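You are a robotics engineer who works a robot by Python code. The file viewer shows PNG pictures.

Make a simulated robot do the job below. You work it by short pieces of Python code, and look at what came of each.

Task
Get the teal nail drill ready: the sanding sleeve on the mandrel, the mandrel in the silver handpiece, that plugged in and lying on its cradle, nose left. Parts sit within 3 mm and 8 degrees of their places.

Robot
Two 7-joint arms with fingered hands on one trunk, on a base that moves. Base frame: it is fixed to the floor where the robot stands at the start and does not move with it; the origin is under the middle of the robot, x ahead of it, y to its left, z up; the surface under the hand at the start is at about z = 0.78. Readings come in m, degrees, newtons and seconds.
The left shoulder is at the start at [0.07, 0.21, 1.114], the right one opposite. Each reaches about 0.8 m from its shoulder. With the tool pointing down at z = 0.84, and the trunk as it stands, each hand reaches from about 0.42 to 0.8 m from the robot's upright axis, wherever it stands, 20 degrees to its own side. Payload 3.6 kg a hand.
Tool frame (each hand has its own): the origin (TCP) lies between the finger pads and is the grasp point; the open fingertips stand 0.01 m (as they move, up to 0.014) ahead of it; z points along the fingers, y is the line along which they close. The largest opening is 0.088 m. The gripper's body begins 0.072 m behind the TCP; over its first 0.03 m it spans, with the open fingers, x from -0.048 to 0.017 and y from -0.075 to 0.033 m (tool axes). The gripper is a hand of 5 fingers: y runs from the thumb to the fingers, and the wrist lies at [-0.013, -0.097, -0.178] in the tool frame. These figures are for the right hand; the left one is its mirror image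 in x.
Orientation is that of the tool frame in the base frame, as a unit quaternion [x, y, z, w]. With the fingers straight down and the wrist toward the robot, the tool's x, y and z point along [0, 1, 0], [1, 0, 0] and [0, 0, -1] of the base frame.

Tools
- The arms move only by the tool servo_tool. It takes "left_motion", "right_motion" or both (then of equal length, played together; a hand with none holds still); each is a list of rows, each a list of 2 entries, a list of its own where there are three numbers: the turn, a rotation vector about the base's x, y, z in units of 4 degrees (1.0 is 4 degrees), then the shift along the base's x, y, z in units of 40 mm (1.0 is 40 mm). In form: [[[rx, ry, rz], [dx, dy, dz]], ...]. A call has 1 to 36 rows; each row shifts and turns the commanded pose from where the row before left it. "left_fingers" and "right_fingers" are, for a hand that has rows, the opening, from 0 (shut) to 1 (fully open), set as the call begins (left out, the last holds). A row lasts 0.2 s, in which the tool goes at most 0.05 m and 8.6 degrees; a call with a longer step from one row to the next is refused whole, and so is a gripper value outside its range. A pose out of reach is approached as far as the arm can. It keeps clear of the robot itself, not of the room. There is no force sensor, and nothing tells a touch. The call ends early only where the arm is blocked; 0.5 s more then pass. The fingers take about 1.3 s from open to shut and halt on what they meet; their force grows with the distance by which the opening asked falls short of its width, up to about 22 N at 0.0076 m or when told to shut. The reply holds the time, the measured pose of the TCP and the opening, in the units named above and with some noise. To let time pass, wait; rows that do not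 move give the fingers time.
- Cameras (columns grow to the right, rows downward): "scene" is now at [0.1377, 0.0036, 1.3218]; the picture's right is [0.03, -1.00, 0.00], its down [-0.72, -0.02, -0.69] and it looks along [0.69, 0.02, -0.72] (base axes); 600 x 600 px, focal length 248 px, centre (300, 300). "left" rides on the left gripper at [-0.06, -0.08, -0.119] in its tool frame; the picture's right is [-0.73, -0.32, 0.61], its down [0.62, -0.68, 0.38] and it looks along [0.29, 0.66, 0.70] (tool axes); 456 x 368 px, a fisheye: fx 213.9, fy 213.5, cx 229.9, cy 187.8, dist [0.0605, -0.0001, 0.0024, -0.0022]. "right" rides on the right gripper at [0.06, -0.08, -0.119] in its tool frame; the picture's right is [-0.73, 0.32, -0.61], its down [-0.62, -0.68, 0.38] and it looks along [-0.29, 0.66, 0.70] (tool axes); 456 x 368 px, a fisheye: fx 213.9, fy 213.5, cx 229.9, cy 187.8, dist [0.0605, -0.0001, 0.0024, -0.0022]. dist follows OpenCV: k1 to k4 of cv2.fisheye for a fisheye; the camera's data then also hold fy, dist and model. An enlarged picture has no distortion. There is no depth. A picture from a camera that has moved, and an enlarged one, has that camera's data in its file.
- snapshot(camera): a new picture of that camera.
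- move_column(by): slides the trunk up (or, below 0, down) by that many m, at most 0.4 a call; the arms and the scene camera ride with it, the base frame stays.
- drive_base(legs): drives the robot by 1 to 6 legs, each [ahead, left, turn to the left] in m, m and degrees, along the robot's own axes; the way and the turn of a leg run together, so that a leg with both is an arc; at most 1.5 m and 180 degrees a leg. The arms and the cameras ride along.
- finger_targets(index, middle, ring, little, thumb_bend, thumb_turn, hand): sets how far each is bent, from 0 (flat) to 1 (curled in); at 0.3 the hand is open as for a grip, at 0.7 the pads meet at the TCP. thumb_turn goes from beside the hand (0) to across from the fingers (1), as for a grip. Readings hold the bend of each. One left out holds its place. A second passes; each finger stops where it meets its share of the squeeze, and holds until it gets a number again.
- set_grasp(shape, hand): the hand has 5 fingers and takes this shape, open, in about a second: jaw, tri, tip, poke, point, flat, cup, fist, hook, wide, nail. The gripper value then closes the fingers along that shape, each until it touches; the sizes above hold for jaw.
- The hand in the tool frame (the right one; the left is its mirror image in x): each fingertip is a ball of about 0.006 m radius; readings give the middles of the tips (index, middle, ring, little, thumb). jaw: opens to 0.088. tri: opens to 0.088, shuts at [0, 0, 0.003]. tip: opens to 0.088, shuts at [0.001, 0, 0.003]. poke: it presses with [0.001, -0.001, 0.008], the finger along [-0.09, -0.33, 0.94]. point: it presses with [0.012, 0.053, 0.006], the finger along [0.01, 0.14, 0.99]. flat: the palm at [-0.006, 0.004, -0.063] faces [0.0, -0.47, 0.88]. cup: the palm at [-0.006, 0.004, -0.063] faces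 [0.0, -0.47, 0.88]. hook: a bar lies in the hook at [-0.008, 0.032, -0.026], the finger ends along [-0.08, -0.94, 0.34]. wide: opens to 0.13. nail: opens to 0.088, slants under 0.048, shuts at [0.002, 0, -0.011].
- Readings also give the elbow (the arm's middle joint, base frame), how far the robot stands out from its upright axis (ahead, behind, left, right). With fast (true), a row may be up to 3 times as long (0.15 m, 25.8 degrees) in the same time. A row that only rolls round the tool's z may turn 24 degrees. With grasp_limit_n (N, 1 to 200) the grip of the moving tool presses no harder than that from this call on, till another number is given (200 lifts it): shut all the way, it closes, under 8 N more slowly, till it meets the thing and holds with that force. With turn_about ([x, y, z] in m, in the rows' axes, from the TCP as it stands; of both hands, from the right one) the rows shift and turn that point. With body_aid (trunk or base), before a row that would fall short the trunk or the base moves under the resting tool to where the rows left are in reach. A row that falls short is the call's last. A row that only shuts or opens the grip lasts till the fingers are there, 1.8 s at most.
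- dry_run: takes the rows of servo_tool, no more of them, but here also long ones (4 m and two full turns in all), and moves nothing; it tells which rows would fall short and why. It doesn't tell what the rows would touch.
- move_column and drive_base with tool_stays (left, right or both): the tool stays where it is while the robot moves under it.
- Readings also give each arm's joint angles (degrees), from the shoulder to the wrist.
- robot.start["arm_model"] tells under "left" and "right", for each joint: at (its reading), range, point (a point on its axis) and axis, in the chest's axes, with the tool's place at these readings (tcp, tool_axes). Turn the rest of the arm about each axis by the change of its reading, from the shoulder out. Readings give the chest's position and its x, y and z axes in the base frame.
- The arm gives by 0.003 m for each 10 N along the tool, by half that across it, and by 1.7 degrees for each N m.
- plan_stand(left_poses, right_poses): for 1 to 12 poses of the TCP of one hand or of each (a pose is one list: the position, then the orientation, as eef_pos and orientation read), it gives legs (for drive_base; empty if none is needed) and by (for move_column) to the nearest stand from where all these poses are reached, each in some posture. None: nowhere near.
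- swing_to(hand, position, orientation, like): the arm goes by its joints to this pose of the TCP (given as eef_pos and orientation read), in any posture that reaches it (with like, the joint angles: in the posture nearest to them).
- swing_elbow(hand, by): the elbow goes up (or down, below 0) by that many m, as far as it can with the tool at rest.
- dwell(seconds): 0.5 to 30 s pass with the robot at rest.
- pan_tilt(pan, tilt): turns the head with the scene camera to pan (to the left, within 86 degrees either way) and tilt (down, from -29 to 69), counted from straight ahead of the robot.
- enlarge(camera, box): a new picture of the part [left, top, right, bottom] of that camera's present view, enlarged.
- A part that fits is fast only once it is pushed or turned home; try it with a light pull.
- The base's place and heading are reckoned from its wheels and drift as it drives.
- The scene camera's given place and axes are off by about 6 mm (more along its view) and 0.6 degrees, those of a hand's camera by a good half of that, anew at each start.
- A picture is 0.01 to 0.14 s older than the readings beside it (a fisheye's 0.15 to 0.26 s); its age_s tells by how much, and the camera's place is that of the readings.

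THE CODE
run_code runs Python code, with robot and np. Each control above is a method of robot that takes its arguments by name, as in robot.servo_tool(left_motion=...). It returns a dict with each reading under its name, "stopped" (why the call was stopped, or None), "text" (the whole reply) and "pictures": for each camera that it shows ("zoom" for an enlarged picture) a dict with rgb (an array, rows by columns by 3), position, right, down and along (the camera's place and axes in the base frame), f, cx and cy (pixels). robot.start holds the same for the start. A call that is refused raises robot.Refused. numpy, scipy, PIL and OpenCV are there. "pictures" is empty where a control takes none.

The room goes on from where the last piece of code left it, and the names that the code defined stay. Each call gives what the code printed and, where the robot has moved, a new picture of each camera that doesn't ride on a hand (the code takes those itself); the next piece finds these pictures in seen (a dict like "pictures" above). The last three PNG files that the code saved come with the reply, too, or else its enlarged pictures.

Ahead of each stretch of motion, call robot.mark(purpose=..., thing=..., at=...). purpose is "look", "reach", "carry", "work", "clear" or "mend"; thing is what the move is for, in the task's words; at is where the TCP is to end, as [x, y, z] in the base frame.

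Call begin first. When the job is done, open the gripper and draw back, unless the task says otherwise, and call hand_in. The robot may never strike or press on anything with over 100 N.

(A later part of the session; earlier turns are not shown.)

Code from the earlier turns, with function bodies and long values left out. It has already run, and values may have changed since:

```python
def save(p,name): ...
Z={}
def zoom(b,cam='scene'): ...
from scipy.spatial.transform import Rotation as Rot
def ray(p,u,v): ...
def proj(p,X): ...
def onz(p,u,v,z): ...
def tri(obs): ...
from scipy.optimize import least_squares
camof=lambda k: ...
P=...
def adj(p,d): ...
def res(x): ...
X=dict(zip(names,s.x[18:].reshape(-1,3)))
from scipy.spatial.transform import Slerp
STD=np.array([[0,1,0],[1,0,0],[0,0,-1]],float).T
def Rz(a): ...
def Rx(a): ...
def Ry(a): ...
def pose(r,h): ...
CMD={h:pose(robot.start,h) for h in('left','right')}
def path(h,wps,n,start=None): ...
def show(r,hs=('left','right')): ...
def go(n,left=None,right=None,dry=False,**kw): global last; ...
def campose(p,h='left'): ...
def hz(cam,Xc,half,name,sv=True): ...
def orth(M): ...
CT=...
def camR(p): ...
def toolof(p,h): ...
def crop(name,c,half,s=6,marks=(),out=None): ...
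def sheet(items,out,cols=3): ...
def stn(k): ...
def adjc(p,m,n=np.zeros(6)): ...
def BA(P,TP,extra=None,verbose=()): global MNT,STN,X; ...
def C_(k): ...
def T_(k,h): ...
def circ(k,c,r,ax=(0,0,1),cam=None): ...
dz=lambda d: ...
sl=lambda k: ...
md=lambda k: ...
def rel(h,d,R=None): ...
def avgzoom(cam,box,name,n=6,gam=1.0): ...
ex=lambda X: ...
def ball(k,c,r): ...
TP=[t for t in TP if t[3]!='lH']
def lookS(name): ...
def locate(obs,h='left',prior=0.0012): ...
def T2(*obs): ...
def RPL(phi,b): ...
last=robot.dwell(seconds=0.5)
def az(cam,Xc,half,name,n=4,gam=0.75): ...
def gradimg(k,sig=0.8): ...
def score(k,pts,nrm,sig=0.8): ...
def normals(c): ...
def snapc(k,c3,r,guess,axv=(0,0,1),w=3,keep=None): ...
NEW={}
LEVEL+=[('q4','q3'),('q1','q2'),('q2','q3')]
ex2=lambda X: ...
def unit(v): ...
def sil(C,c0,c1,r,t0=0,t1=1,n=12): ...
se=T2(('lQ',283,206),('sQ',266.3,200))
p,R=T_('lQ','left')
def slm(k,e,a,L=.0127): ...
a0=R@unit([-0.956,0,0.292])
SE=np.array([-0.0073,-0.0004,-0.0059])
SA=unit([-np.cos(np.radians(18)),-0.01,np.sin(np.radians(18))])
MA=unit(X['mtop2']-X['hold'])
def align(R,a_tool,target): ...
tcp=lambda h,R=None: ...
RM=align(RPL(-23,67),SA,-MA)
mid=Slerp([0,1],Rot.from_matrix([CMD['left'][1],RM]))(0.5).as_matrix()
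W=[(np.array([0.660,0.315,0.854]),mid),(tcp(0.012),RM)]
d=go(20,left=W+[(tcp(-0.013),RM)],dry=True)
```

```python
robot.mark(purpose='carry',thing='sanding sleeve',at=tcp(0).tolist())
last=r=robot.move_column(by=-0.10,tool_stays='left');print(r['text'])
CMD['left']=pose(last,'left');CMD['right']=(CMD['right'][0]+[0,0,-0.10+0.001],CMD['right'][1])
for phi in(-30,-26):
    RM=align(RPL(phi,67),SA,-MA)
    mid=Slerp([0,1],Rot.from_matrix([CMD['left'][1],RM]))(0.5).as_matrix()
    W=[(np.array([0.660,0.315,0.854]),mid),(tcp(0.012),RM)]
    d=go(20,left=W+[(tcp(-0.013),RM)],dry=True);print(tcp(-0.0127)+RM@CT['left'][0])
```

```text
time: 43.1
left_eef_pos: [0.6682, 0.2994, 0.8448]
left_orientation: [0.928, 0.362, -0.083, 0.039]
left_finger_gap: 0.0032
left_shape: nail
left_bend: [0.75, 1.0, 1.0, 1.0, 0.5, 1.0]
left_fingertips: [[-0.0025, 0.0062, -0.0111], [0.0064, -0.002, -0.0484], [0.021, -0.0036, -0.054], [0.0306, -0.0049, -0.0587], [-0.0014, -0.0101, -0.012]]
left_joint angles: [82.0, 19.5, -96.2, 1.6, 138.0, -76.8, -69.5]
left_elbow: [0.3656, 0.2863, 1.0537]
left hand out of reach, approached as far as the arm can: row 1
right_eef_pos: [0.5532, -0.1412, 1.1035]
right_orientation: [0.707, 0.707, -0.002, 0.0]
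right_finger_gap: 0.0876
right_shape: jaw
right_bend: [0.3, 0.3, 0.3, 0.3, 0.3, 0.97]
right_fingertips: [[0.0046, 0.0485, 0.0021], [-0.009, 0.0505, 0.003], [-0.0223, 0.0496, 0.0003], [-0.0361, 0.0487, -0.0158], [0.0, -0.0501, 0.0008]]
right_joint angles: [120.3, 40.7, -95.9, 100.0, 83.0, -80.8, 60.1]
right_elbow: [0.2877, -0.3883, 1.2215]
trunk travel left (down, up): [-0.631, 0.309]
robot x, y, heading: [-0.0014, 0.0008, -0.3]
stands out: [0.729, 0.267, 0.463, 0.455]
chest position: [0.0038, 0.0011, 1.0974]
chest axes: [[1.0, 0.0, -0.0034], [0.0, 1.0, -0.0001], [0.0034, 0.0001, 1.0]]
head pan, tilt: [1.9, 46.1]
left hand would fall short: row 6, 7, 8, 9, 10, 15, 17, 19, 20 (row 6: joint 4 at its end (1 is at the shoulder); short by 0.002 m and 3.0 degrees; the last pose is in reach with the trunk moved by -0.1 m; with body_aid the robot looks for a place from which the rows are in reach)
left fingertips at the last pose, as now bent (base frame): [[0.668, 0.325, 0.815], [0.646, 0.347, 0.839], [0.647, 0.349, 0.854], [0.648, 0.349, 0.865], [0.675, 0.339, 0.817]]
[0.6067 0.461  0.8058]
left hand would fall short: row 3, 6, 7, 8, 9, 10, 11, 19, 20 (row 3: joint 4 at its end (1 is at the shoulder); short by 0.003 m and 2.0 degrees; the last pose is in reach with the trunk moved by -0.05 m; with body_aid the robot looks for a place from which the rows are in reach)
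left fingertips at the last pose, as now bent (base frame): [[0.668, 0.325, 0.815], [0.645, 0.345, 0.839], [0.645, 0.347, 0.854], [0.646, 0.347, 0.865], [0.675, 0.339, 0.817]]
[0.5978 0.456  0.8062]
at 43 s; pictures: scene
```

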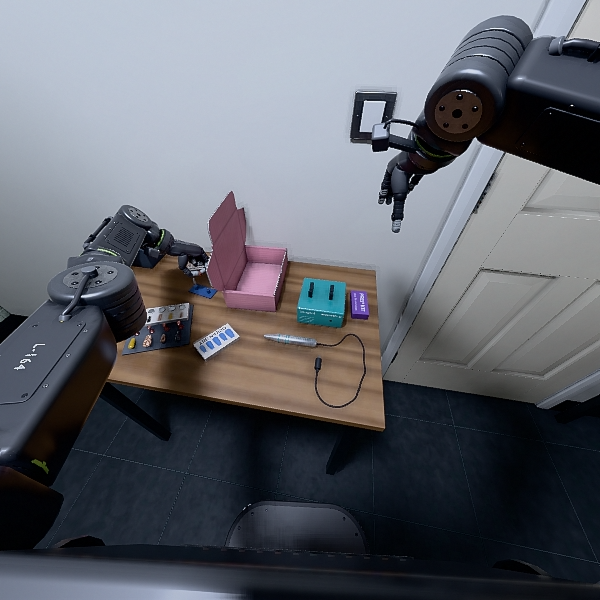

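```python
CMD['right']=(np.array([0.5535,-0.1413,1.1037]),STD.copy())
RM=align(RPL(-26,67),SA,-MA)
sl_=Slerp([0,1],Rot.from_matrix([CMD['left'][1],RM]))
W=[(np.array([0.640,0.300,0.856]),sl_(0.15).as_matrix()),(np.array([0.635,0.308,0.858]),sl_(0.5).as_matrix()),(tcp(0.025)+[-0.025,-0.005,0],RM)]
d=go(18,left=W,dry=True)
```

```text
left hand would fall short: row 1, 2, 3, 4, 5, 6, 7, 8, 9, 10, 11, 12 (row 1: joint 4 at its end (1 is at the shoulder); short by 0.009 m and 3.0 degrees; another posture of the arm reaches the last pose; with body_aid the robot looks for a place from which the rows are in reach)
left fingertips at the last pose, as now bent (base frame): [[0.646, 0.317, 0.853], [0.623, 0.338, 0.877], [0.623, 0.339, 0.892], [0.624, 0.34, 0.903], [0.653, 0.332, 0.855]]
at 43 s; pictures: scene
```

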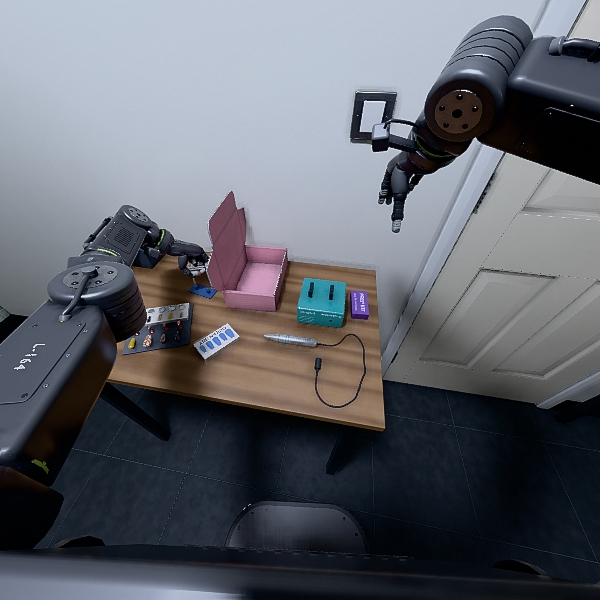

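```python
AM=robot.start['arm_model']
def fk(h,q,r=None,full=False):
    r=r or last;m=AM[h];R=np.eye(3);t=np.zeros(3);pts=[]
    for i in range(7):
        a=np.array(m['axis'][i]);c=np.array(m['point'][i]);pts.append(R@c+t)
        Ri=Rot.from_rotvec(unit(a)*np.radians(q[i]-m['at'][i])).as_matrix()
        t=t+R@(c-Ri@c);R=R@Ri
    Cx=np.array(r['chest axes']).T;c0=np.array(r['chest position'])
    p=c0+Cx@(R@np.array(m['tcp'])+t);Rt=Cx@R@orth(np.array(m['tool_axes']).T)
    return (p,Rt,[c0+Cx@x for x in pts]) if full else (p,Rt)
def ik(h,p,R,q0,r=None,w=2e-5):
    lo,hi=np.array(AM[h]['range']).T;q0=np.clip(q0,lo+.01,hi-.01)
    def f(q):
        a,b=fk(h,q,r);return np.r_[a-p,0.2*Rot.from_matrix(b@R.T).as_rotvec(),w*(q-q0)]
    s=least_squares(f,q0,bounds=(lo,hi));return s.x,np.linalg.norm(s.fun[:6])
q=np.array(last['left_joint angles']);print(fk('left',q)[0],CMD['left'][0])
for a in(0,2,4,6,8,10,14,20,30,40):
    qq=q.copy();qq[3]=a;pts=fk('left',qq,full=True)[2];print(a,round(np.linalg.norm(pts[5]-pts[1]),4),end='; ')
print()
tgt=np.array([0.650,0.302,0.858]);Rt=CMD['left'][1]
q1,e=ik('left',tgt,Rt,np.array([85,35,-100,35,135,-60,-60.]));print(q1,e)
for t in np.linspace(0,1,6):print(fk('left',q+(q1-q)*t)[0])
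```

```text
[0.667  0.3001 0.8459] [0.6682 0.2994 0.8448]
0 0.5981; 2 0.599; 4 0.5997; 6 0.6003; 8 0.6007; 10 0.6009; 14 0.6007; 20 0.5991; 30 0.5928; 40 0.5819; 
[  86.6341   38.5281 -100.6802   39.6572  135.7519  -63.4703  -55.5508] 2.8452079044215977e-06
[0.667  0.3001 0.8459]
[0.6691 0.3031 0.8493]
[0.6685 0.3049 0.8522]
[0.6651 0.3053 0.8545]
[0.6589 0.3044 0.8564]
[0.65  0.302 0.858]
at 43 s; pictures: none, as the robot has not moved
```

```python
HP=np.array([[0,0,0],[-0.01,0,-0.005],[0,-0.03,-0.005],[0,0.035,-0.03],[0.043,0.02,-0.03],[0.048,0,-0.07],[-0.02,0.035,-0.07],[-0.075,-0.08,-0.119],[-0.075,-0.10,-0.14],[0.013,-0.097,-0.178]])
tgt=tcp(0.03)+[-0.02,-0.003,0]
q1,e=ik('left',tgt,RM,np.array([80,40,-105,35,135,-70,-140.]));print(q1,e,fk('left',q1,full=True)[2][3])
for t in np.linspace(0,1,9):
    p,R=fk('left',q+(q1-q)*t);Q=p+HP@R.T
    print(p,'min z',Q[:,2].min().round(3),'min y',Q[:,1].min().round(3))
for dzc in(0,-0.04,-0.08):
    rr=dict(last);rr['chest position']=np.array(last['chest position'])+[0,0,dzc]
    for h_ in(0.0,-0.013):
        q2,e=ik('left',tcp(h_),RM,q1,rr);print(dzc,q2.round(1),round(e,4),fk('left',q2,rr,full=True)[2][3])
```

```text
[  64.1748   44.8793  -67.3749   38.8055  149.9887  -70.8943 -172.    ] 2.2352656999352676e-05 [0.2886 0.4083 1.0047]
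[0.667  0.3001 0.8459] min z 0.846 min y 0.27
[0.6642 0.3007 0.8301] min z 0.83 min y 0.27
[0.6627 0.3013 0.8189] min z 0.818 min y 0.273
[0.6625 0.3022 0.8126] min z 0.81 min y 0.275
[0.6633 0.3037 0.8113] min z 0.808 min y 0.277
[0.6646 0.3061 0.8152] min z 0.812 min y 0.281
[0.6658 0.3097 0.8243] min z 0.821 min y 0.286
[0.6663 0.3145 0.8382] min z 0.833 min y 0.293
[0.6655 0.3205 0.8567] min z 0.835 min y 0.301
0 [  58.5   31.6  -25.5   23.3  110.2  -81.  -172. ] 0.0086 [0.313  0.361  0.9799]
0 [  56.3   30.5  -19.4   24.3  104.8  -81.  -172. ] 0.0117 [0.31   0.3585 0.9709]
-0.04 [  66.2   35.8  -52.    22.7  134.   -80.2 -172. ] 0.0001 [0.3181 0.3719 0.9683]
-0.04 [  63.4   34.4  -41.5   22.4  124.7  -81.  -172. ] 0.002 [0.3169 0.3681 0.9586]
-0.08 [  71.4   42.8  -68.5   33.7  148.   -74.8 -167.7] 0.0 [0.3052 0.3994 0.9498]
-0.08 [  70.3   41.8  -68.4   31.6  148.4  -75.4 -169.6] 0.0 [0.3069 0.3952 0.9445]
at 43 s; pictures: none, as the robot has not moved
```

```python
for phi in(-18,-14,-10):
  RM=align(RPL(phi,67),SA,-MA)
  for dzc in(0,-0.05):
    rr=dict(last);rr['chest position']=np.array(last['chest position'])+[0,0,dzc]
    q2,e=ik('left',tcp(-0.01),RM,np.array([70,42,-95,45,160,-65,-140.]),rr);print(phi,dzc,q2.round(1),round(e,4),fk('left',q2,rr,full=True)[2][3],tcp(-0.01)+RM@CT['left'][0])
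RM=align(RPL(-14,67),SA,-MA)
sl_=Slerp([0,1],Rot.from_matrix([CMD['left'][1],RM]))
tgt=np.array([0.652,0.304,0.860]);Rt=sl_(0.2).as_matrix()
q1,e=ik('left',tgt,Rt,np.array([85,38,-100,38,140,-63,-70.]));print(q1,e)
for t in np.linspace(0,1,7):
    p,R=fk('left',q+(q1-q)*t);Q=p+HP@R.T
    print(p,'min z',Q[:,2].min().round(3),'min y',Q[:,1].min().round(3))
```

```text
-18 0 [  57.    40.3  -54.3   35.2  140.4  -64.6 -172. ] 0.0001 [0.2894 0.3912 0.9762] [0.5814 0.444  0.8096]
-18 -0.05 [  69.8   48.9  -81.8   46.3  162.   -57.6 -171.8] 0.0 [0.282  0.4231 0.9742] [0.5814 0.444  0.8096]
-14 0 [  57.8   45.4  -65.    44.3  151.   -54.4 -172. ] 0.0 [0.2756 0.411  0.9833] [0.5737 0.4373 0.8098]
-14 -0.05 [  68.6   51.9  -81.    53.3  161.2  -49.9 -169.7] 0.0 [0.2701 0.4344 0.9744] [0.5737 0.4373 0.8098]
-10 0 [  58.4   48.8  -70.5   51.2  156.4  -45.9 -172. ] 0.0 [0.2657 0.4238 0.9893] [0.5665 0.43   0.8099]
-10 -0.05 [  67.5   54.2  -80.3   59.1  160.3  -42.7 -167.5] 0.0 [0.2603 0.4428 0.9746] [0.5665 0.43   0.8099]
[  87.4846   46.7001 -101.1355   55.307   134.9021  -51.0269  -68.6893] 9.293840279849669e-06
[0.667  0.3001 0.8459] min z 0.846 min y 0.27
[0.6734 0.3063 0.848 ] min z 0.848 min y 0.274
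[0.6763 0.3105 0.8502] min z 0.85 min y 0.276
[0.6755 0.3124 0.8523] min z 0.852 min y 0.277
[0.6712 0.312  0.8546] min z 0.855 min y 0.276
[0.6634 0.3092 0.8571] min z 0.857 min y 0.273
[0.652 0.304 0.86 ] min z 0.86 min y 0.268
at 43 s; pictures: none, as the robot has not moved
```

```python
for dzc in(-0.09,-0.13):
    rr=dict(last);rr['chest position']=np.array(last['chest position'])+[0,0,dzc]
    q2,e=ik('left',tcp(-0.01),RM,np.array([70,42,-95,45,150,-55,-140.]),rr);print(dzc,q2.round(1),round(e,4),fk('left',q2,rr,full=True)[2][3])
last=r=robot.swing_to(hand='left',position=tgt.tolist(),orientation=Rot.from_matrix(Rt).as_quat().tolist(),like=q1.tolist())
CMD['left']=(tgt,Rt);show(r,['left']);print(r['left_finger_gap'])
if abs(r['left_joint angles'][3]-q1[3])<15:
    last=r=robot.move_column(by=-0.10,tool_stays='left');show(r,['left']);print(r['chest position'],r['right_eef_pos'])
    CMD['right']=(np.array(r['right_eef_pos']),STD.copy())
    sl_=Slerp([0,1],Rot.from_matrix([Rt,RM]))
    W=[(np.array([0.660,0.315,0.858]),sl_(0.5).as_matrix()),(tcp(0.012),RM)]
    d=go(18,left=W+[(tcp(-0.013),RM)],dry=True)
```

```text
-0.09 [  71.6   54.5  -79.    57.9  156.   -49.5 -162.5] 0.0 [0.2641 0.4439 0.9494]
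-0.13 [  76.8   56.3  -80.5   60.9  153.7  -49.7 -156.9] 0.0 [0.2609 0.4502 0.9279]
t 44.9 stopped None
left [0.6524 0.3036 0.8602] err mm [ 0.4 -0.4  0.2] deg [0.12 0.21 0.16] gap 0.0029 q [85.6, 47.4, -96.3, 56.2, 130.3, -52.3, -66.4]
0.0029
t 47.0 stopped None
left [0.6528 0.3035 0.8603] err mm [ 0.8 -0.5  0.3] deg [-0.02  0.28  0.15] gap 0.0029 q [96.4, 48.4, -95.4, 57.9, 126.8, -61.2, -57.9]
[0.0037, 0.0011, 0.9947] [0.5542, -0.142, 1.0052]
every row is in reach
left fingertips at the last pose, as now bent (base frame): [[0.67, 0.324, 0.815], [0.643, 0.339, 0.839], [0.643, 0.341, 0.854], [0.644, 0.341, 0.865], [0.674, 0.34, 0.817]]
at 47 s; pictures: scene
```

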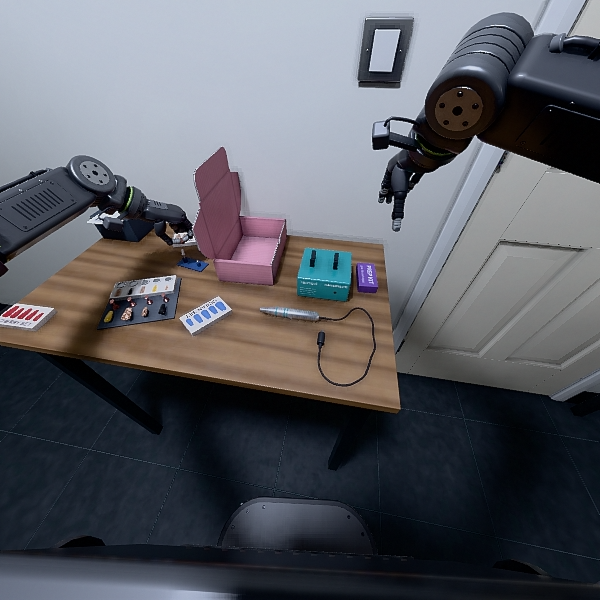

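```python
p,R=pose(last,'left');c=p+R@SE
az('left',c,25,'lS');az('left',[0.667,0.31,0.79],62,'lSw');az('scene',[0.66,0.305,0.825],24,'sS')
def holderm(k):
    return [circ(k,X['mtop2'],.002,MA),circ(k,X['mfl2'],.0042,MA),circ(k,X['hold'],.006),circ(k,X['pegtop'],.0022),circ(k,X['pegb'],.005)]+[proj(C_(k),X[q]) for q in('q1','q2','q3','q4')]
def heldm(k,kt=None):
    p,R=T_(kt or k,'left');return slm(k,p+R@SE,R@SA)
sheet([('lS',(228,228),114,5,heldm('lS')),('sS',(300,300),285,2,holderm('sS')+heldm('sS','lS'))],'b.png',2)
RM=align(RPL(-20,67),SA,-MA)
sl_=Slerp([0,1],Rot.from_matrix([Rt,RM]))
W=[(np.array([0.660,0.315,0.858]),sl_(0.5).as_matrix()),(tcp(0.012),RM)]
d=go(18,left=W+[(tcp(-0.013),RM)],dry=True)
assert 'every row' in d['text']
r=go(16,left=W)
last=robot.dwell(seconds=0.5);print(last['left_finger_gap'])
az('left',X['mtop2']+[0,0,0.006],30,'lR');az('left',X['mtop2']+[-0.005,-0.015,-0.018],62,'lRw');az('scene',[0.62,0.39,0.82],45,'sR',gam=0.6)
sheet([('lR',(228,228),228,2,holderm('lR')+heldm('lR')),('lRw',(228,228),228,2,holderm('lRw'))],'a.png',2);save(Z['sR'],'c.png')
```

```text
every row is in reach
left fingertips at the last pose, as now bent (base frame): [[0.67, 0.325, 0.815], [0.644, 0.342, 0.839], [0.645, 0.344, 0.854], [0.645, 0.345, 0.865], [0.675, 0.34, 0.817]]
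t 50.7 stopped None
left [0.6854 0.3255 0.8383] err mm [ 0.9  0.3 -0.4] deg [-0.1  -0.02  0.07] gap 0.0033 q [67.2, 49.7, -57.9, 51.4, 138.1, -64.1, -154.8]
0.0033
at 51 s; pictures: scene, a.png, c.png
```

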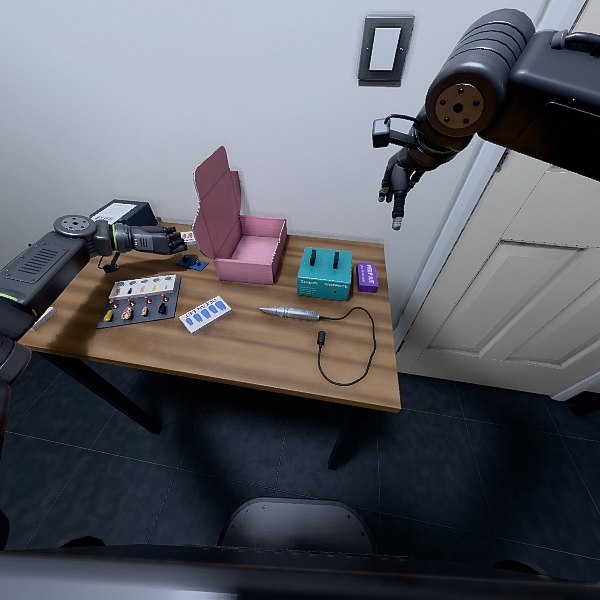

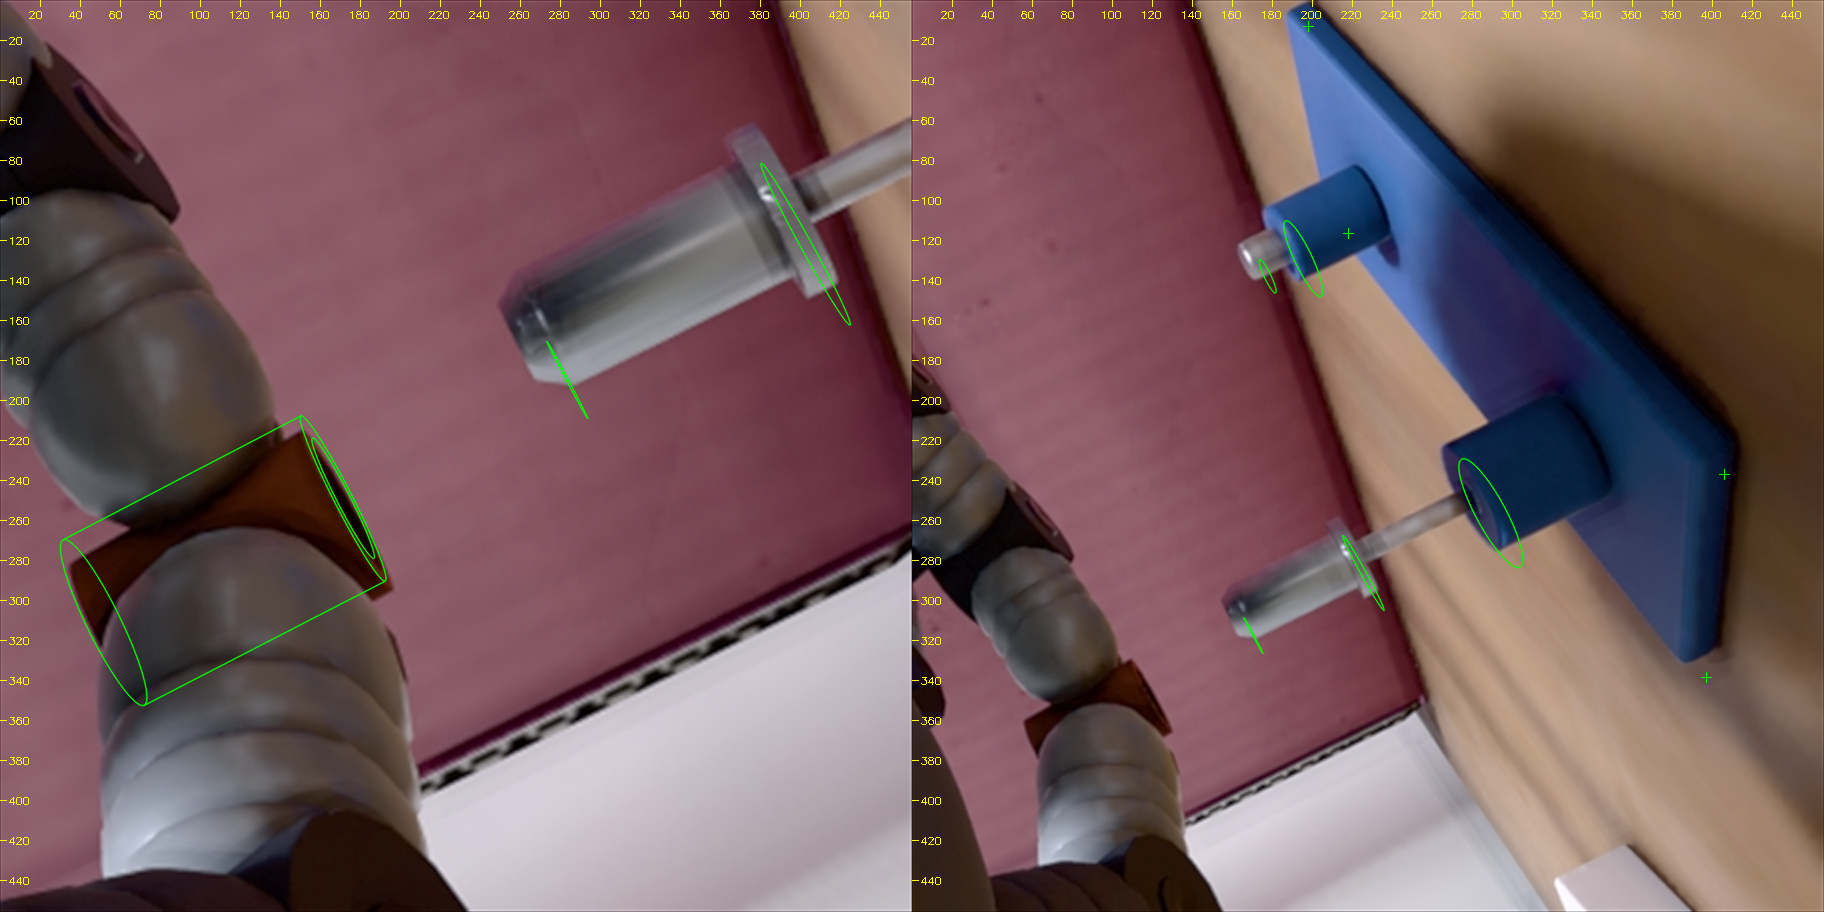

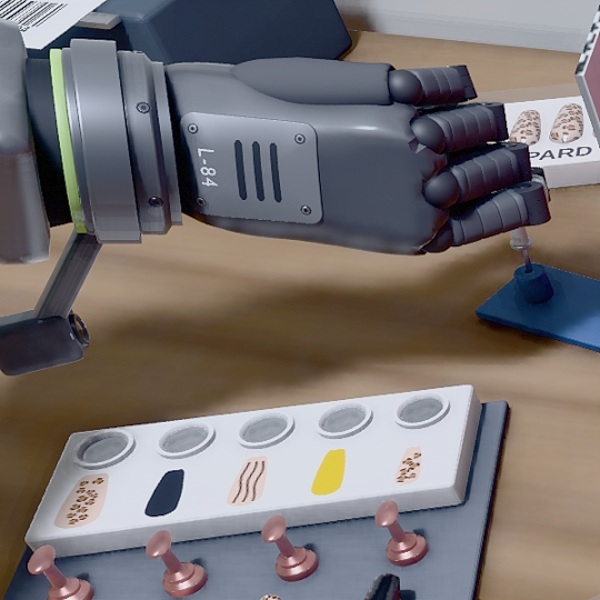

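View /workdir/runs/start0/b.png

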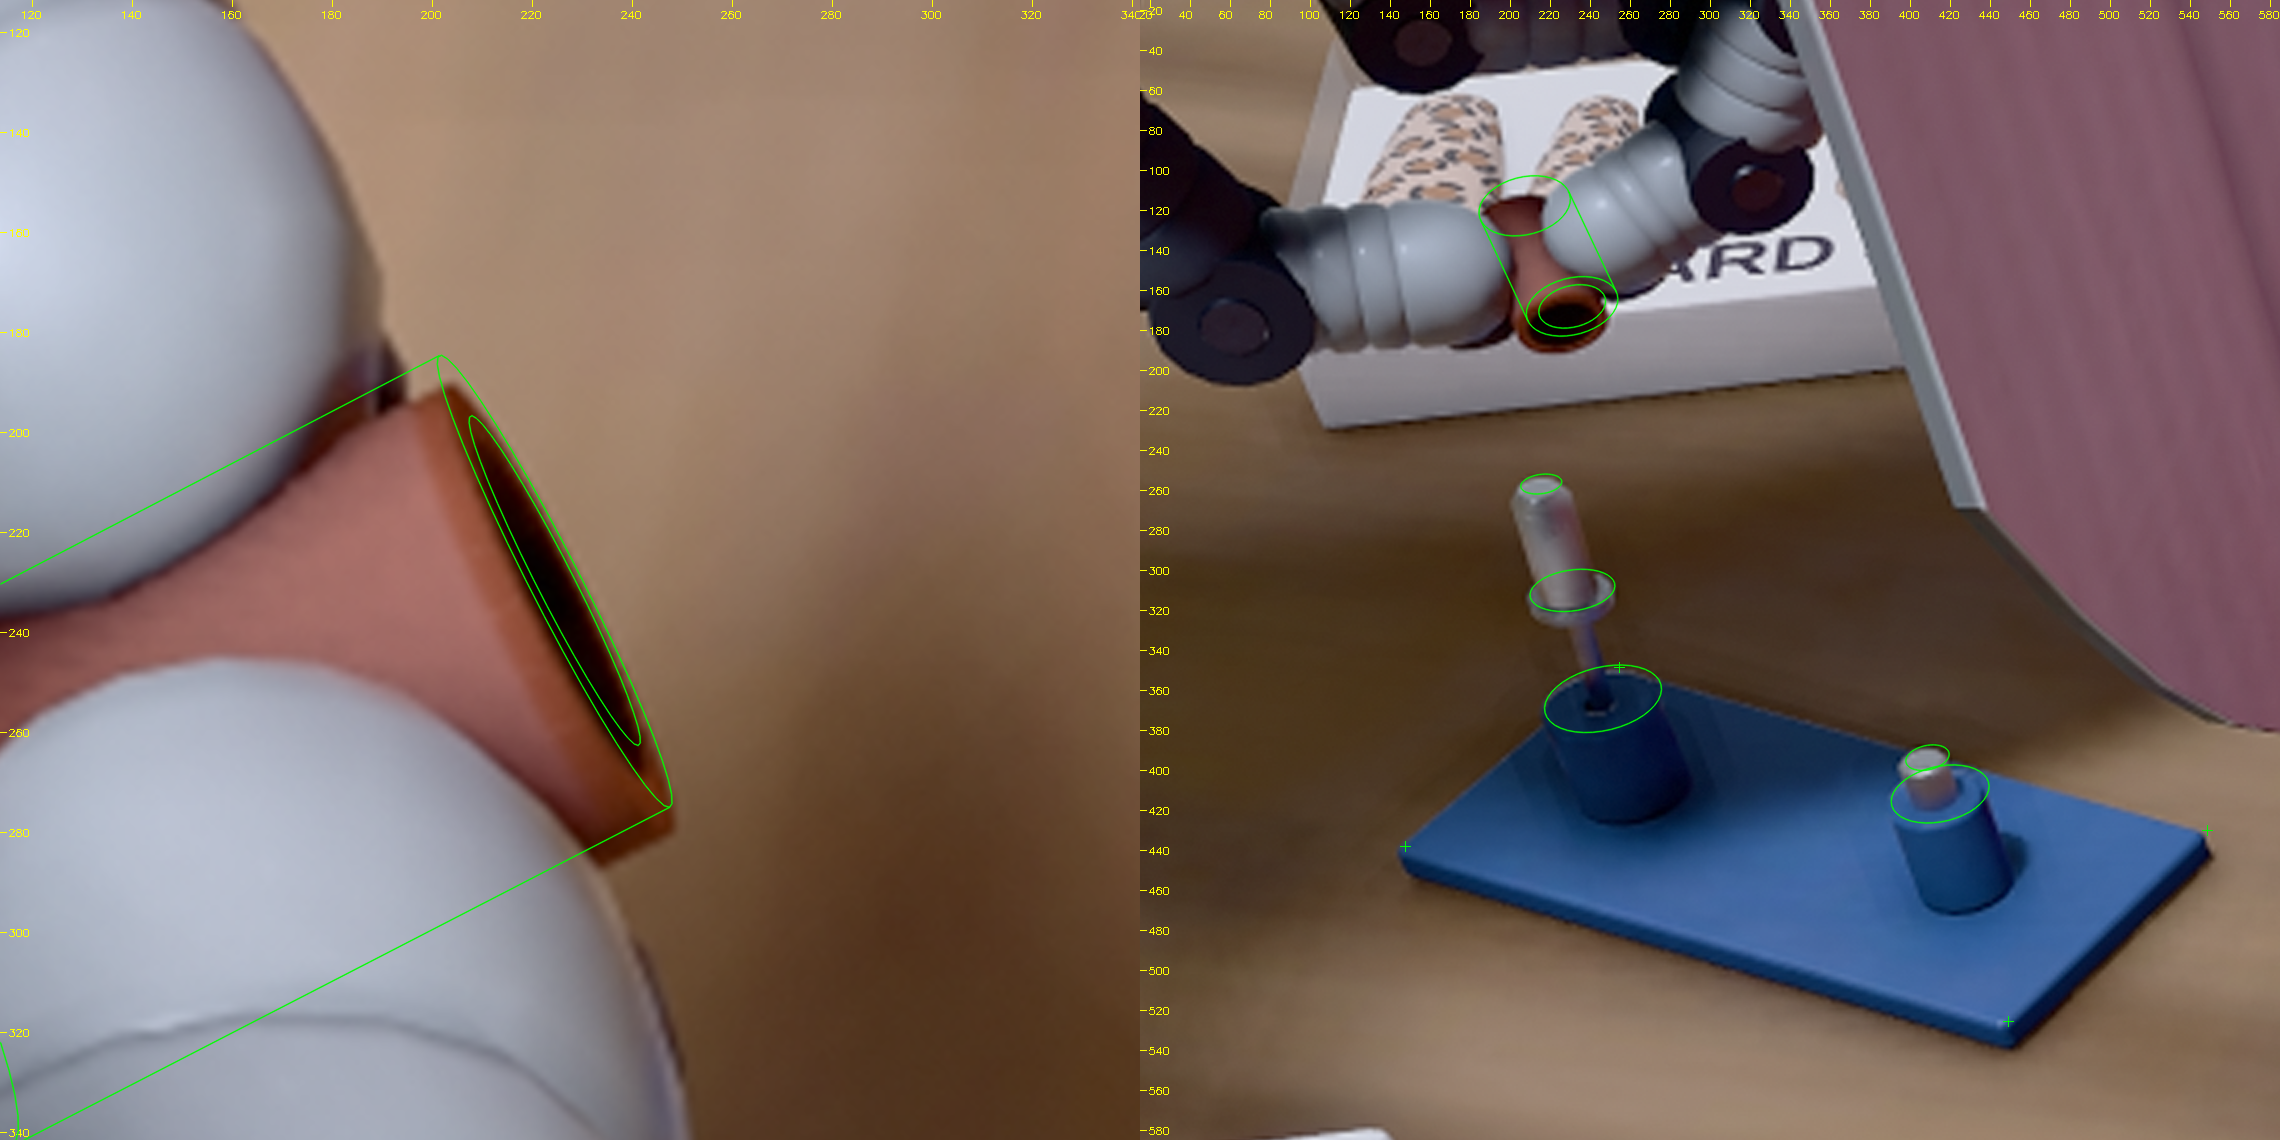

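```python
az('left',X['pegb'],28,'lR2');az('left',X['hold']+[0,0,0.002],30,'lR3');az('left',X['mtop2']+[0,0,0.003],28,'lR')
sheet([('lR',(330,190),125,4),('lR',(150,280),125,4),('lR2',(200,200),166,3),('lR3',(210,220),166,3)],'d.png',2)
```

```text
at 51 s; pictures: d.png
```

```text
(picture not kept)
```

```python
ims=[];N2={}
for n,k,r_,axv,g in[('pegtop','sS',.0022,(0,0,1),(407.5,395.5)),('mtop2','sS',.002,MA,(215,257.5)),('mfl2','sS',.0042,MA,(231,312)),('pegtop','lSw',.0022,(0,0,1),None),('mtop2','lSw',.002,MA,None),('mfl2','lSw',.0042,MA,None)]:
    g=proj(C_(k),X[n]) if g is None else np.array(g,float)
    cc,rr,cur=snapc(k,X[n],r_,g,axv,w=2 if k=='sS' else 7);print(n,k,cc,round(rr*1000,2));N2[n,k]=cc;ims.append(crop(k,cc,50,5,[cur,cc]))
sheet(ims,'b.png',3)
sheet([('lSw',(228,228),228,2,holderm('lSw')),('sS',(226,160),57,8)],'a.png',2)
```

```text
pegtop sS [405.8787 396.0504] 2.44
mtop2 sS [213.4135 258.5262] 2.02
mfl2 sS [229.4746 310.72  ] 4.23
pegtop lSw [204.6156 117.041 ] 2.24
mtop2 lSw [104.1711 236.5655] 2.02
mfl2 lSw [137.8978 247.4276] 4.31
at 51 s; pictures: b.png, a.png
```

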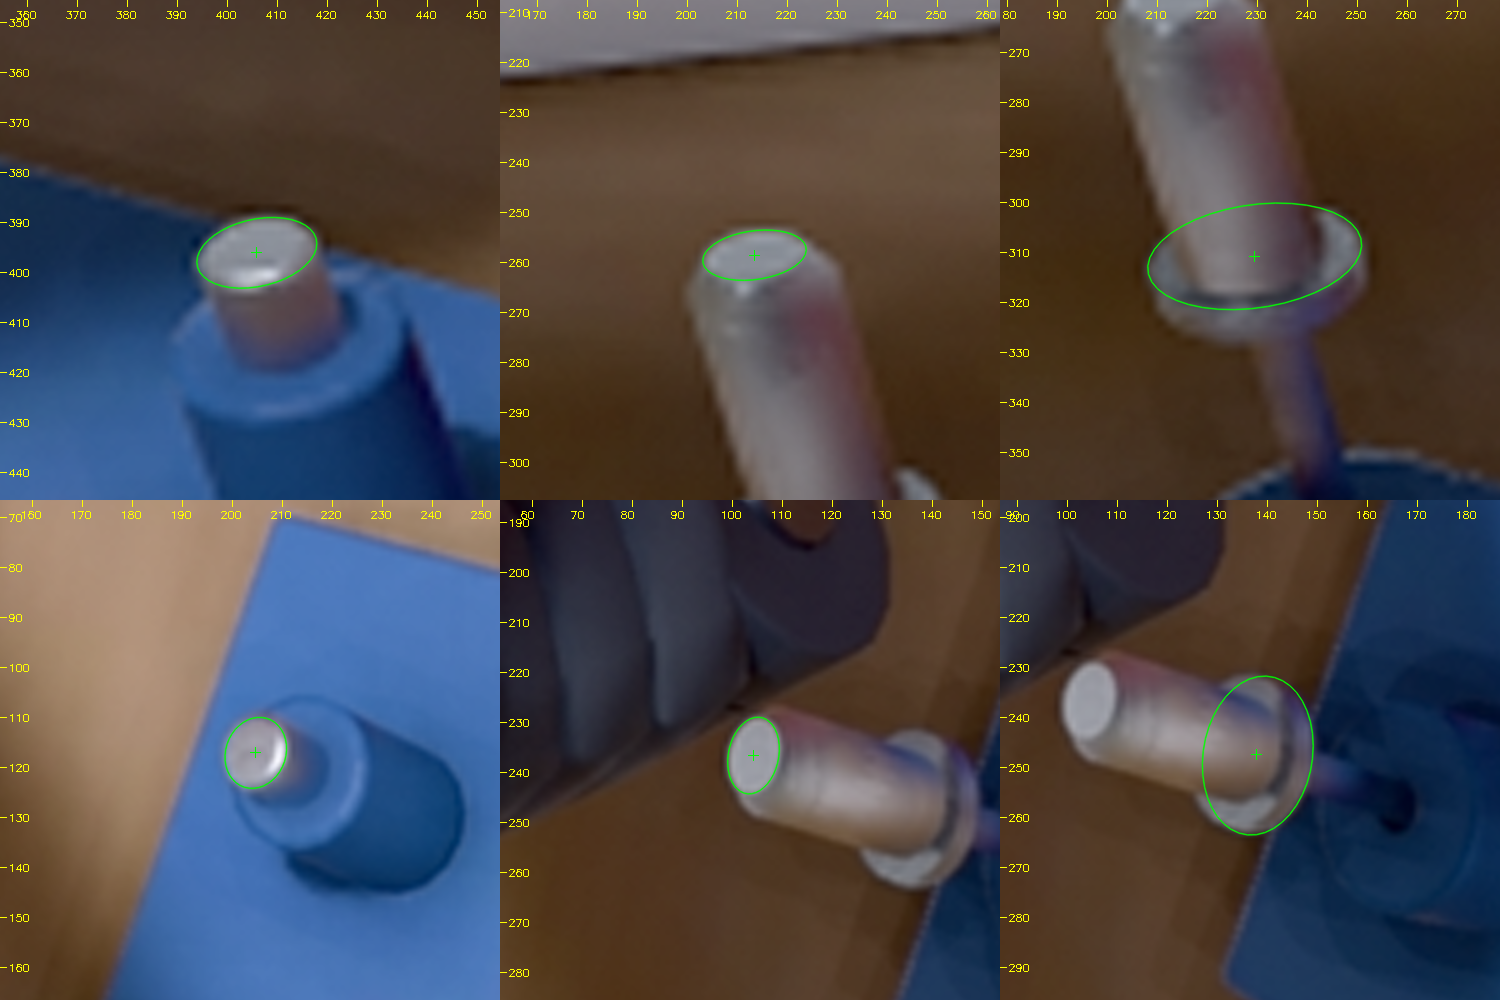

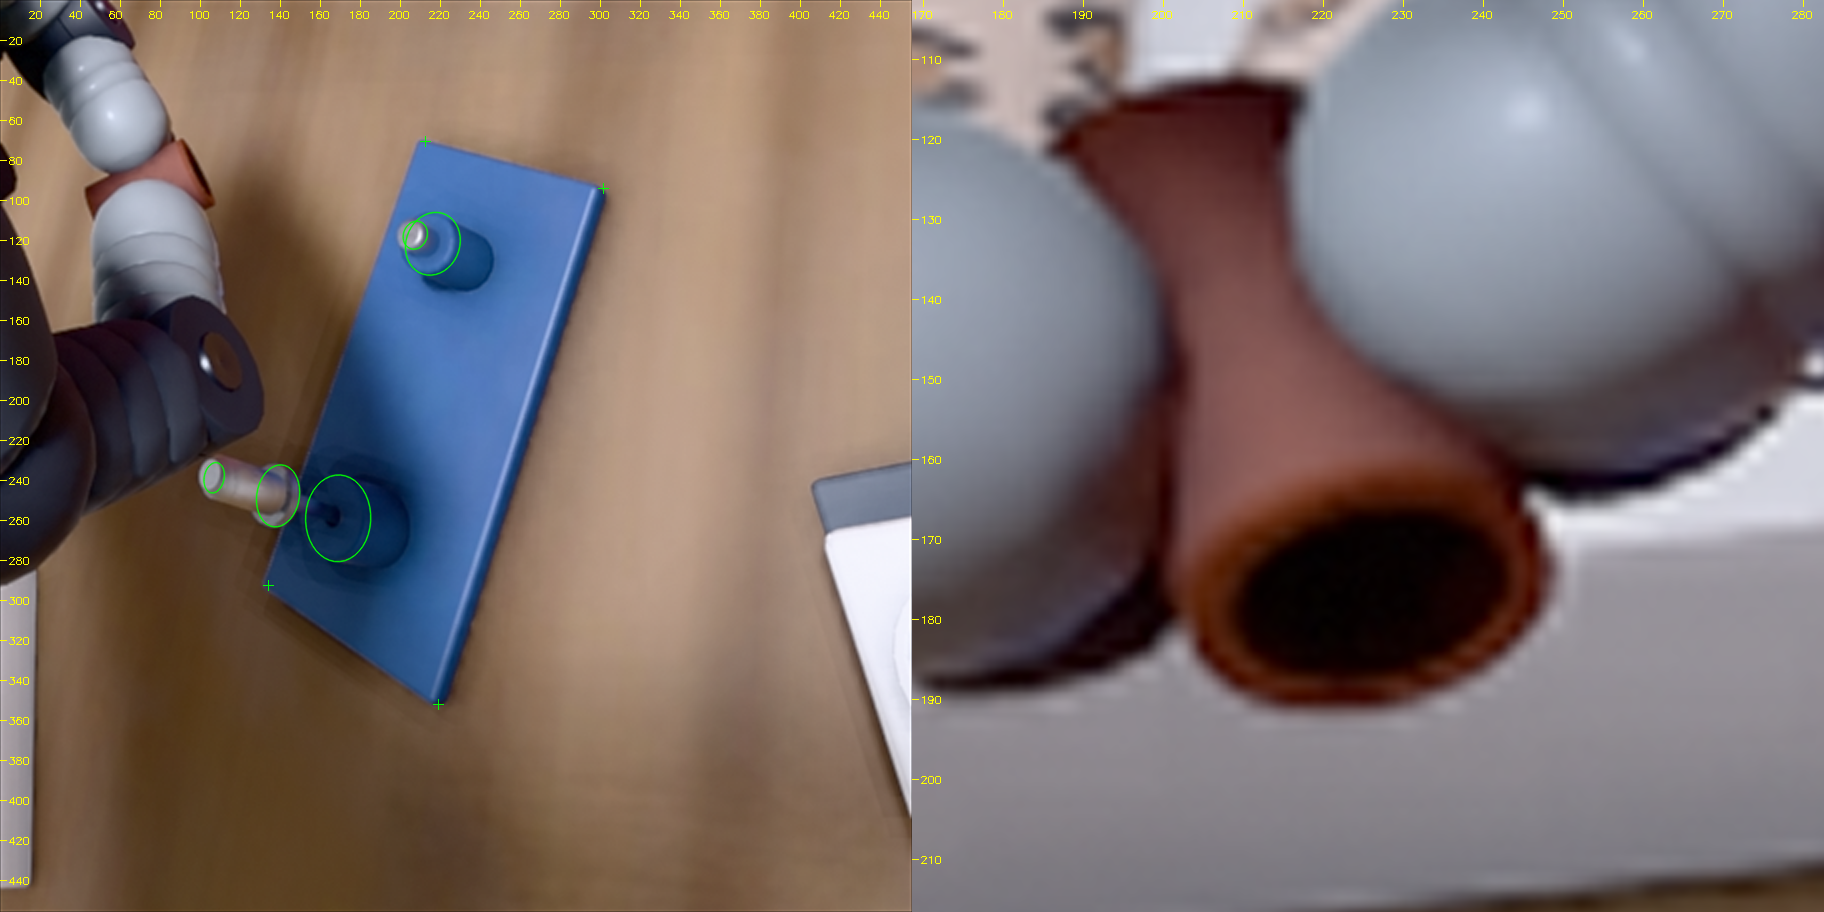

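```python
P['mtop2']+=[('sS',*N2['mtop2','sS'],.6),('lSw',*N2['mtop2','lSw'],.4),('lR',228,183.5,.7)]
P['pegtop']+=[('sS',*N2['pegtop','sS'],.6),('lSw',*N2['pegtop','lSw'],.4),('lR2',160.5,240.5,1)]
P['mfl2']+=[('sS',*N2['mfl2','sS'],.8),('lSw',137,247.3,.7),('lR',362,116.5,.7)]
P['hold']+=[('lSw',166.2,257.8,.7),('lR3',213,196.5,1)]
P['pegb']+=[('lR2',200,220,1),('sS',411.5,414.5,1),('lSw',213.7,120.8,.6)]
P['q1']+=[('lSw',217.5,351.5,1),('sS',146,441)];P['q2']+=[('lSw',299,93.5,1),('sS',447,528)];P['q3']+=[('lSw',210,70,1),('sS',546,432)];P['q4']+=[('lSw',131.5,292,1)]
P['seQ']=[('lQ',283,206,.8),('sQ',266.3,200,.6)];P['seS']=[('lS',226.5,234.5,.8),('sS',226,176.3,.6)]
BA(P,TP,extra=ex2,verbose=['pegtop','pegb','hold','mfl2','mtop2','seQ','seS'])
for n,k in(('seQ','lQ'),('seS','lS')):
    p,R=T_(k,'left');print(n,R.T@(X[n]-p),'range',np.linalg.norm(X[n]-C_(k)['position']))
C=C_('lR');print('mandrel range',np.linalg.norm(X['mtop2']-C['position']))
for k,a,b in[('lQ',(260,161),(305.5,250)),('lS',(204.5,190),(248.5,278.5)),('lR',(114,230.5),(161.5,315.5))]:
    d1=ray(C_(k),*a)[1];d2=ray(C_(k),*b)[1];print(k,'range by size',0.0085/np.linalg.norm(d1-d2))
```

```text
cost 51.49319229919763 479
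scene [ 0.9 -6.  -0.5] [-0.31  0.24 -0.4 ]
left [-2.4 -3.5  0.5] [ 0.33 -0.27  0.35]
right [ 1.3  0.2 -0.1] [-0.04  0.12 -0.06]
left [0.3468 0.201  1.2012] [0.6 0.2 0.2] [ 0.01 -0.06  0.02]
left [0.5062 0.348  1.0104] [ 0.1 -0.   0. ] [ 0.   -0.01 -0.  ]
left [0.5456 0.3459 0.9639] [-0.6 -0.2 -0.2] [-0.02 -0.01 -0.02]
left [0.5539 0.3315 0.9254] [ 0.5  1.  -0.2] [ 0.04 -0.    0.02]
left [0.5563 0.327  0.9562] [ 0.1 -0.3  0.3] [-0.02 -0.01 -0.  ]
left [0.5615 0.3246 0.9245] [-0.8  0.2 -0.5] [ 0.02  0.03 -0.01]
left [0.5767 0.3117 0.9853] [-0.  -0.7  0.4] [-0.02 -0.    0.  ]
left [0.5837 0.2746 0.9395] [-0.3  0.1 -0.2] [-0.    0.01  0.  ]
left [0.5851 0.3338 0.971 ] [-0.7 -0.4  0.5] [ 0.    0.03 -0.04]
left [0.5864 0.4461 0.8308] [ 1.7  0.4 -0.5] [ 0.03 -0.01  0.04]
right [ 0.476  -0.0806  1.2413] [ 0.  -0.1  0.1] [-0.01 -0.   -0.  ]
scene [0.1377 0.0036 1.3218] [-0. -0. -0.] [ 0.02  0.   -0.02]
scene [0.1385 0.0035 1.2029] [ 0.2 -0.1  0.3] [-0.01 -0.01  0.01]
scene [0.1389 0.0033 1.3237] [ 0.   0.1 -0. ] [-0.01 -0.    0.01]
scene [0.1389 0.0034 1.3237] [ 0.  0. -0.] [ 0.    0.01 -0.01]
scene [0.1389 0.0035 1.3237] [0.  0.1 0. ] [ 0.02 -0.01 -0.01]
scene [0.139  0.0034 1.3234] [-0.1 -0.1  0.1] [-0.01  0.01  0.01]
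scene [0.1392 0.0032 1.3226] [-0.  -0.  -0.2] [-0.03  0.01  0.02]
pegtop [0.6594 0.2892 0.8007] [[1.1, 0.3], [-0.2, -0.4], [0.0, -0.2], [0.2, -0.4], [0.2, 0.1]]
pegb [0.6593 0.2892 0.7961] [[0.2, 0.6], [0.5, -0.6], [0.4, 0.1], [0.6, -0.9], [-0.3, -0.1]]
hold [0.6736 0.3304 0.7962] [[0.3, -0.3], [-0.1, 0.4], [-0.1, 0.2], [-0.0, 0.3]]
mfl2 [0.6745 0.3294 0.81  ] [[-1.1, -0.1], [-0.1, -0.2], [-0.5, 1.2], [-1.6, -0.0], [0.1, -0.8]]
mtop2 [0.6753 0.3287 0.8229] [[-0.0, -0.3], [0.1, -0.2], [0.3, 0.2], [0.1, 0.4], [0.1, 0.3], [-0.2, 0.3]]
seQ [0.6619 0.2947 0.8515] [[-0.2, -0.2], [-0.1, 0.3]]
seS [0.6447 0.3008 0.8646] [[0.2, 0.1], [0.1, -0.3]]
lB6 [-7.7 -0.6] lB6 [1.5 2.9] sB2 [ 1.8 -5.8] sB2 [1.  1.5] sB2 [-16.5   1.4] lG [-7.4  0. ] 
seQ [-0.0076 -0.0005 -0.0057] range 0.1481695747940017
seS [-0.0076 -0.0011 -0.0058] range 0.14779756731015373
mandrel range 0.14700191718720526
lQ range by size 0.1497964075059092
lS range by size 0.15165890610951646
lR range by size 0.15073437622910665
at 51 s; pictures: none, as the robot has not moved
```

```python
MA=unit(X['mtop2']-X['hold']);print(MA)
o,d=ray(C_('lR'),137.7,273);e=o+d*0.1476
p,R=T_('lR','left');SE=R.T@(e-p);print(SE)
v=e-X['mtop2'];h_=v@MA;lat=v-h_*MA;print('height',h_,'lateral',lat,'along view',lat@d)
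r=go(3,left=[rel('left',-lat-(h_-0.003)*MA)])
last=robot.dwell(seconds=0.5)
def lookM(n):
    az('left',X['mtop2']+[0,0,-0.002],30,n,n=2);az('left',X['pegb'],28,n+'2',n=2);az('left',X['hold']+[0,0,0.002],30,n+'3',n=2)
lookM('lT')
sheet([('lT',(228,228),228,2),('lT2',(228,228),228,2,holderm('lT2')),('lT3',(228,228),228,2,holderm('lT3'))],'a.png',2)
```

```text
[ 0.0653 -0.0642  0.9958]
[-0.0077 -0.0012 -0.0059]
height 0.01050454514616189 lateral [ 0.0025  0.0022 -0.    ] along view -0.00011473557528895511
t 52.2 stopped None
left [0.6817 0.3237 0.8316] err mm [0.2 0.3 0.3] deg [-0.18 -0.1   0.17] gap 0.0033 q [65.7, 50.5, -57.5, 53.4, 138.2, -62.8, -155.0]
at 53 s; pictures: scene, a.png
```

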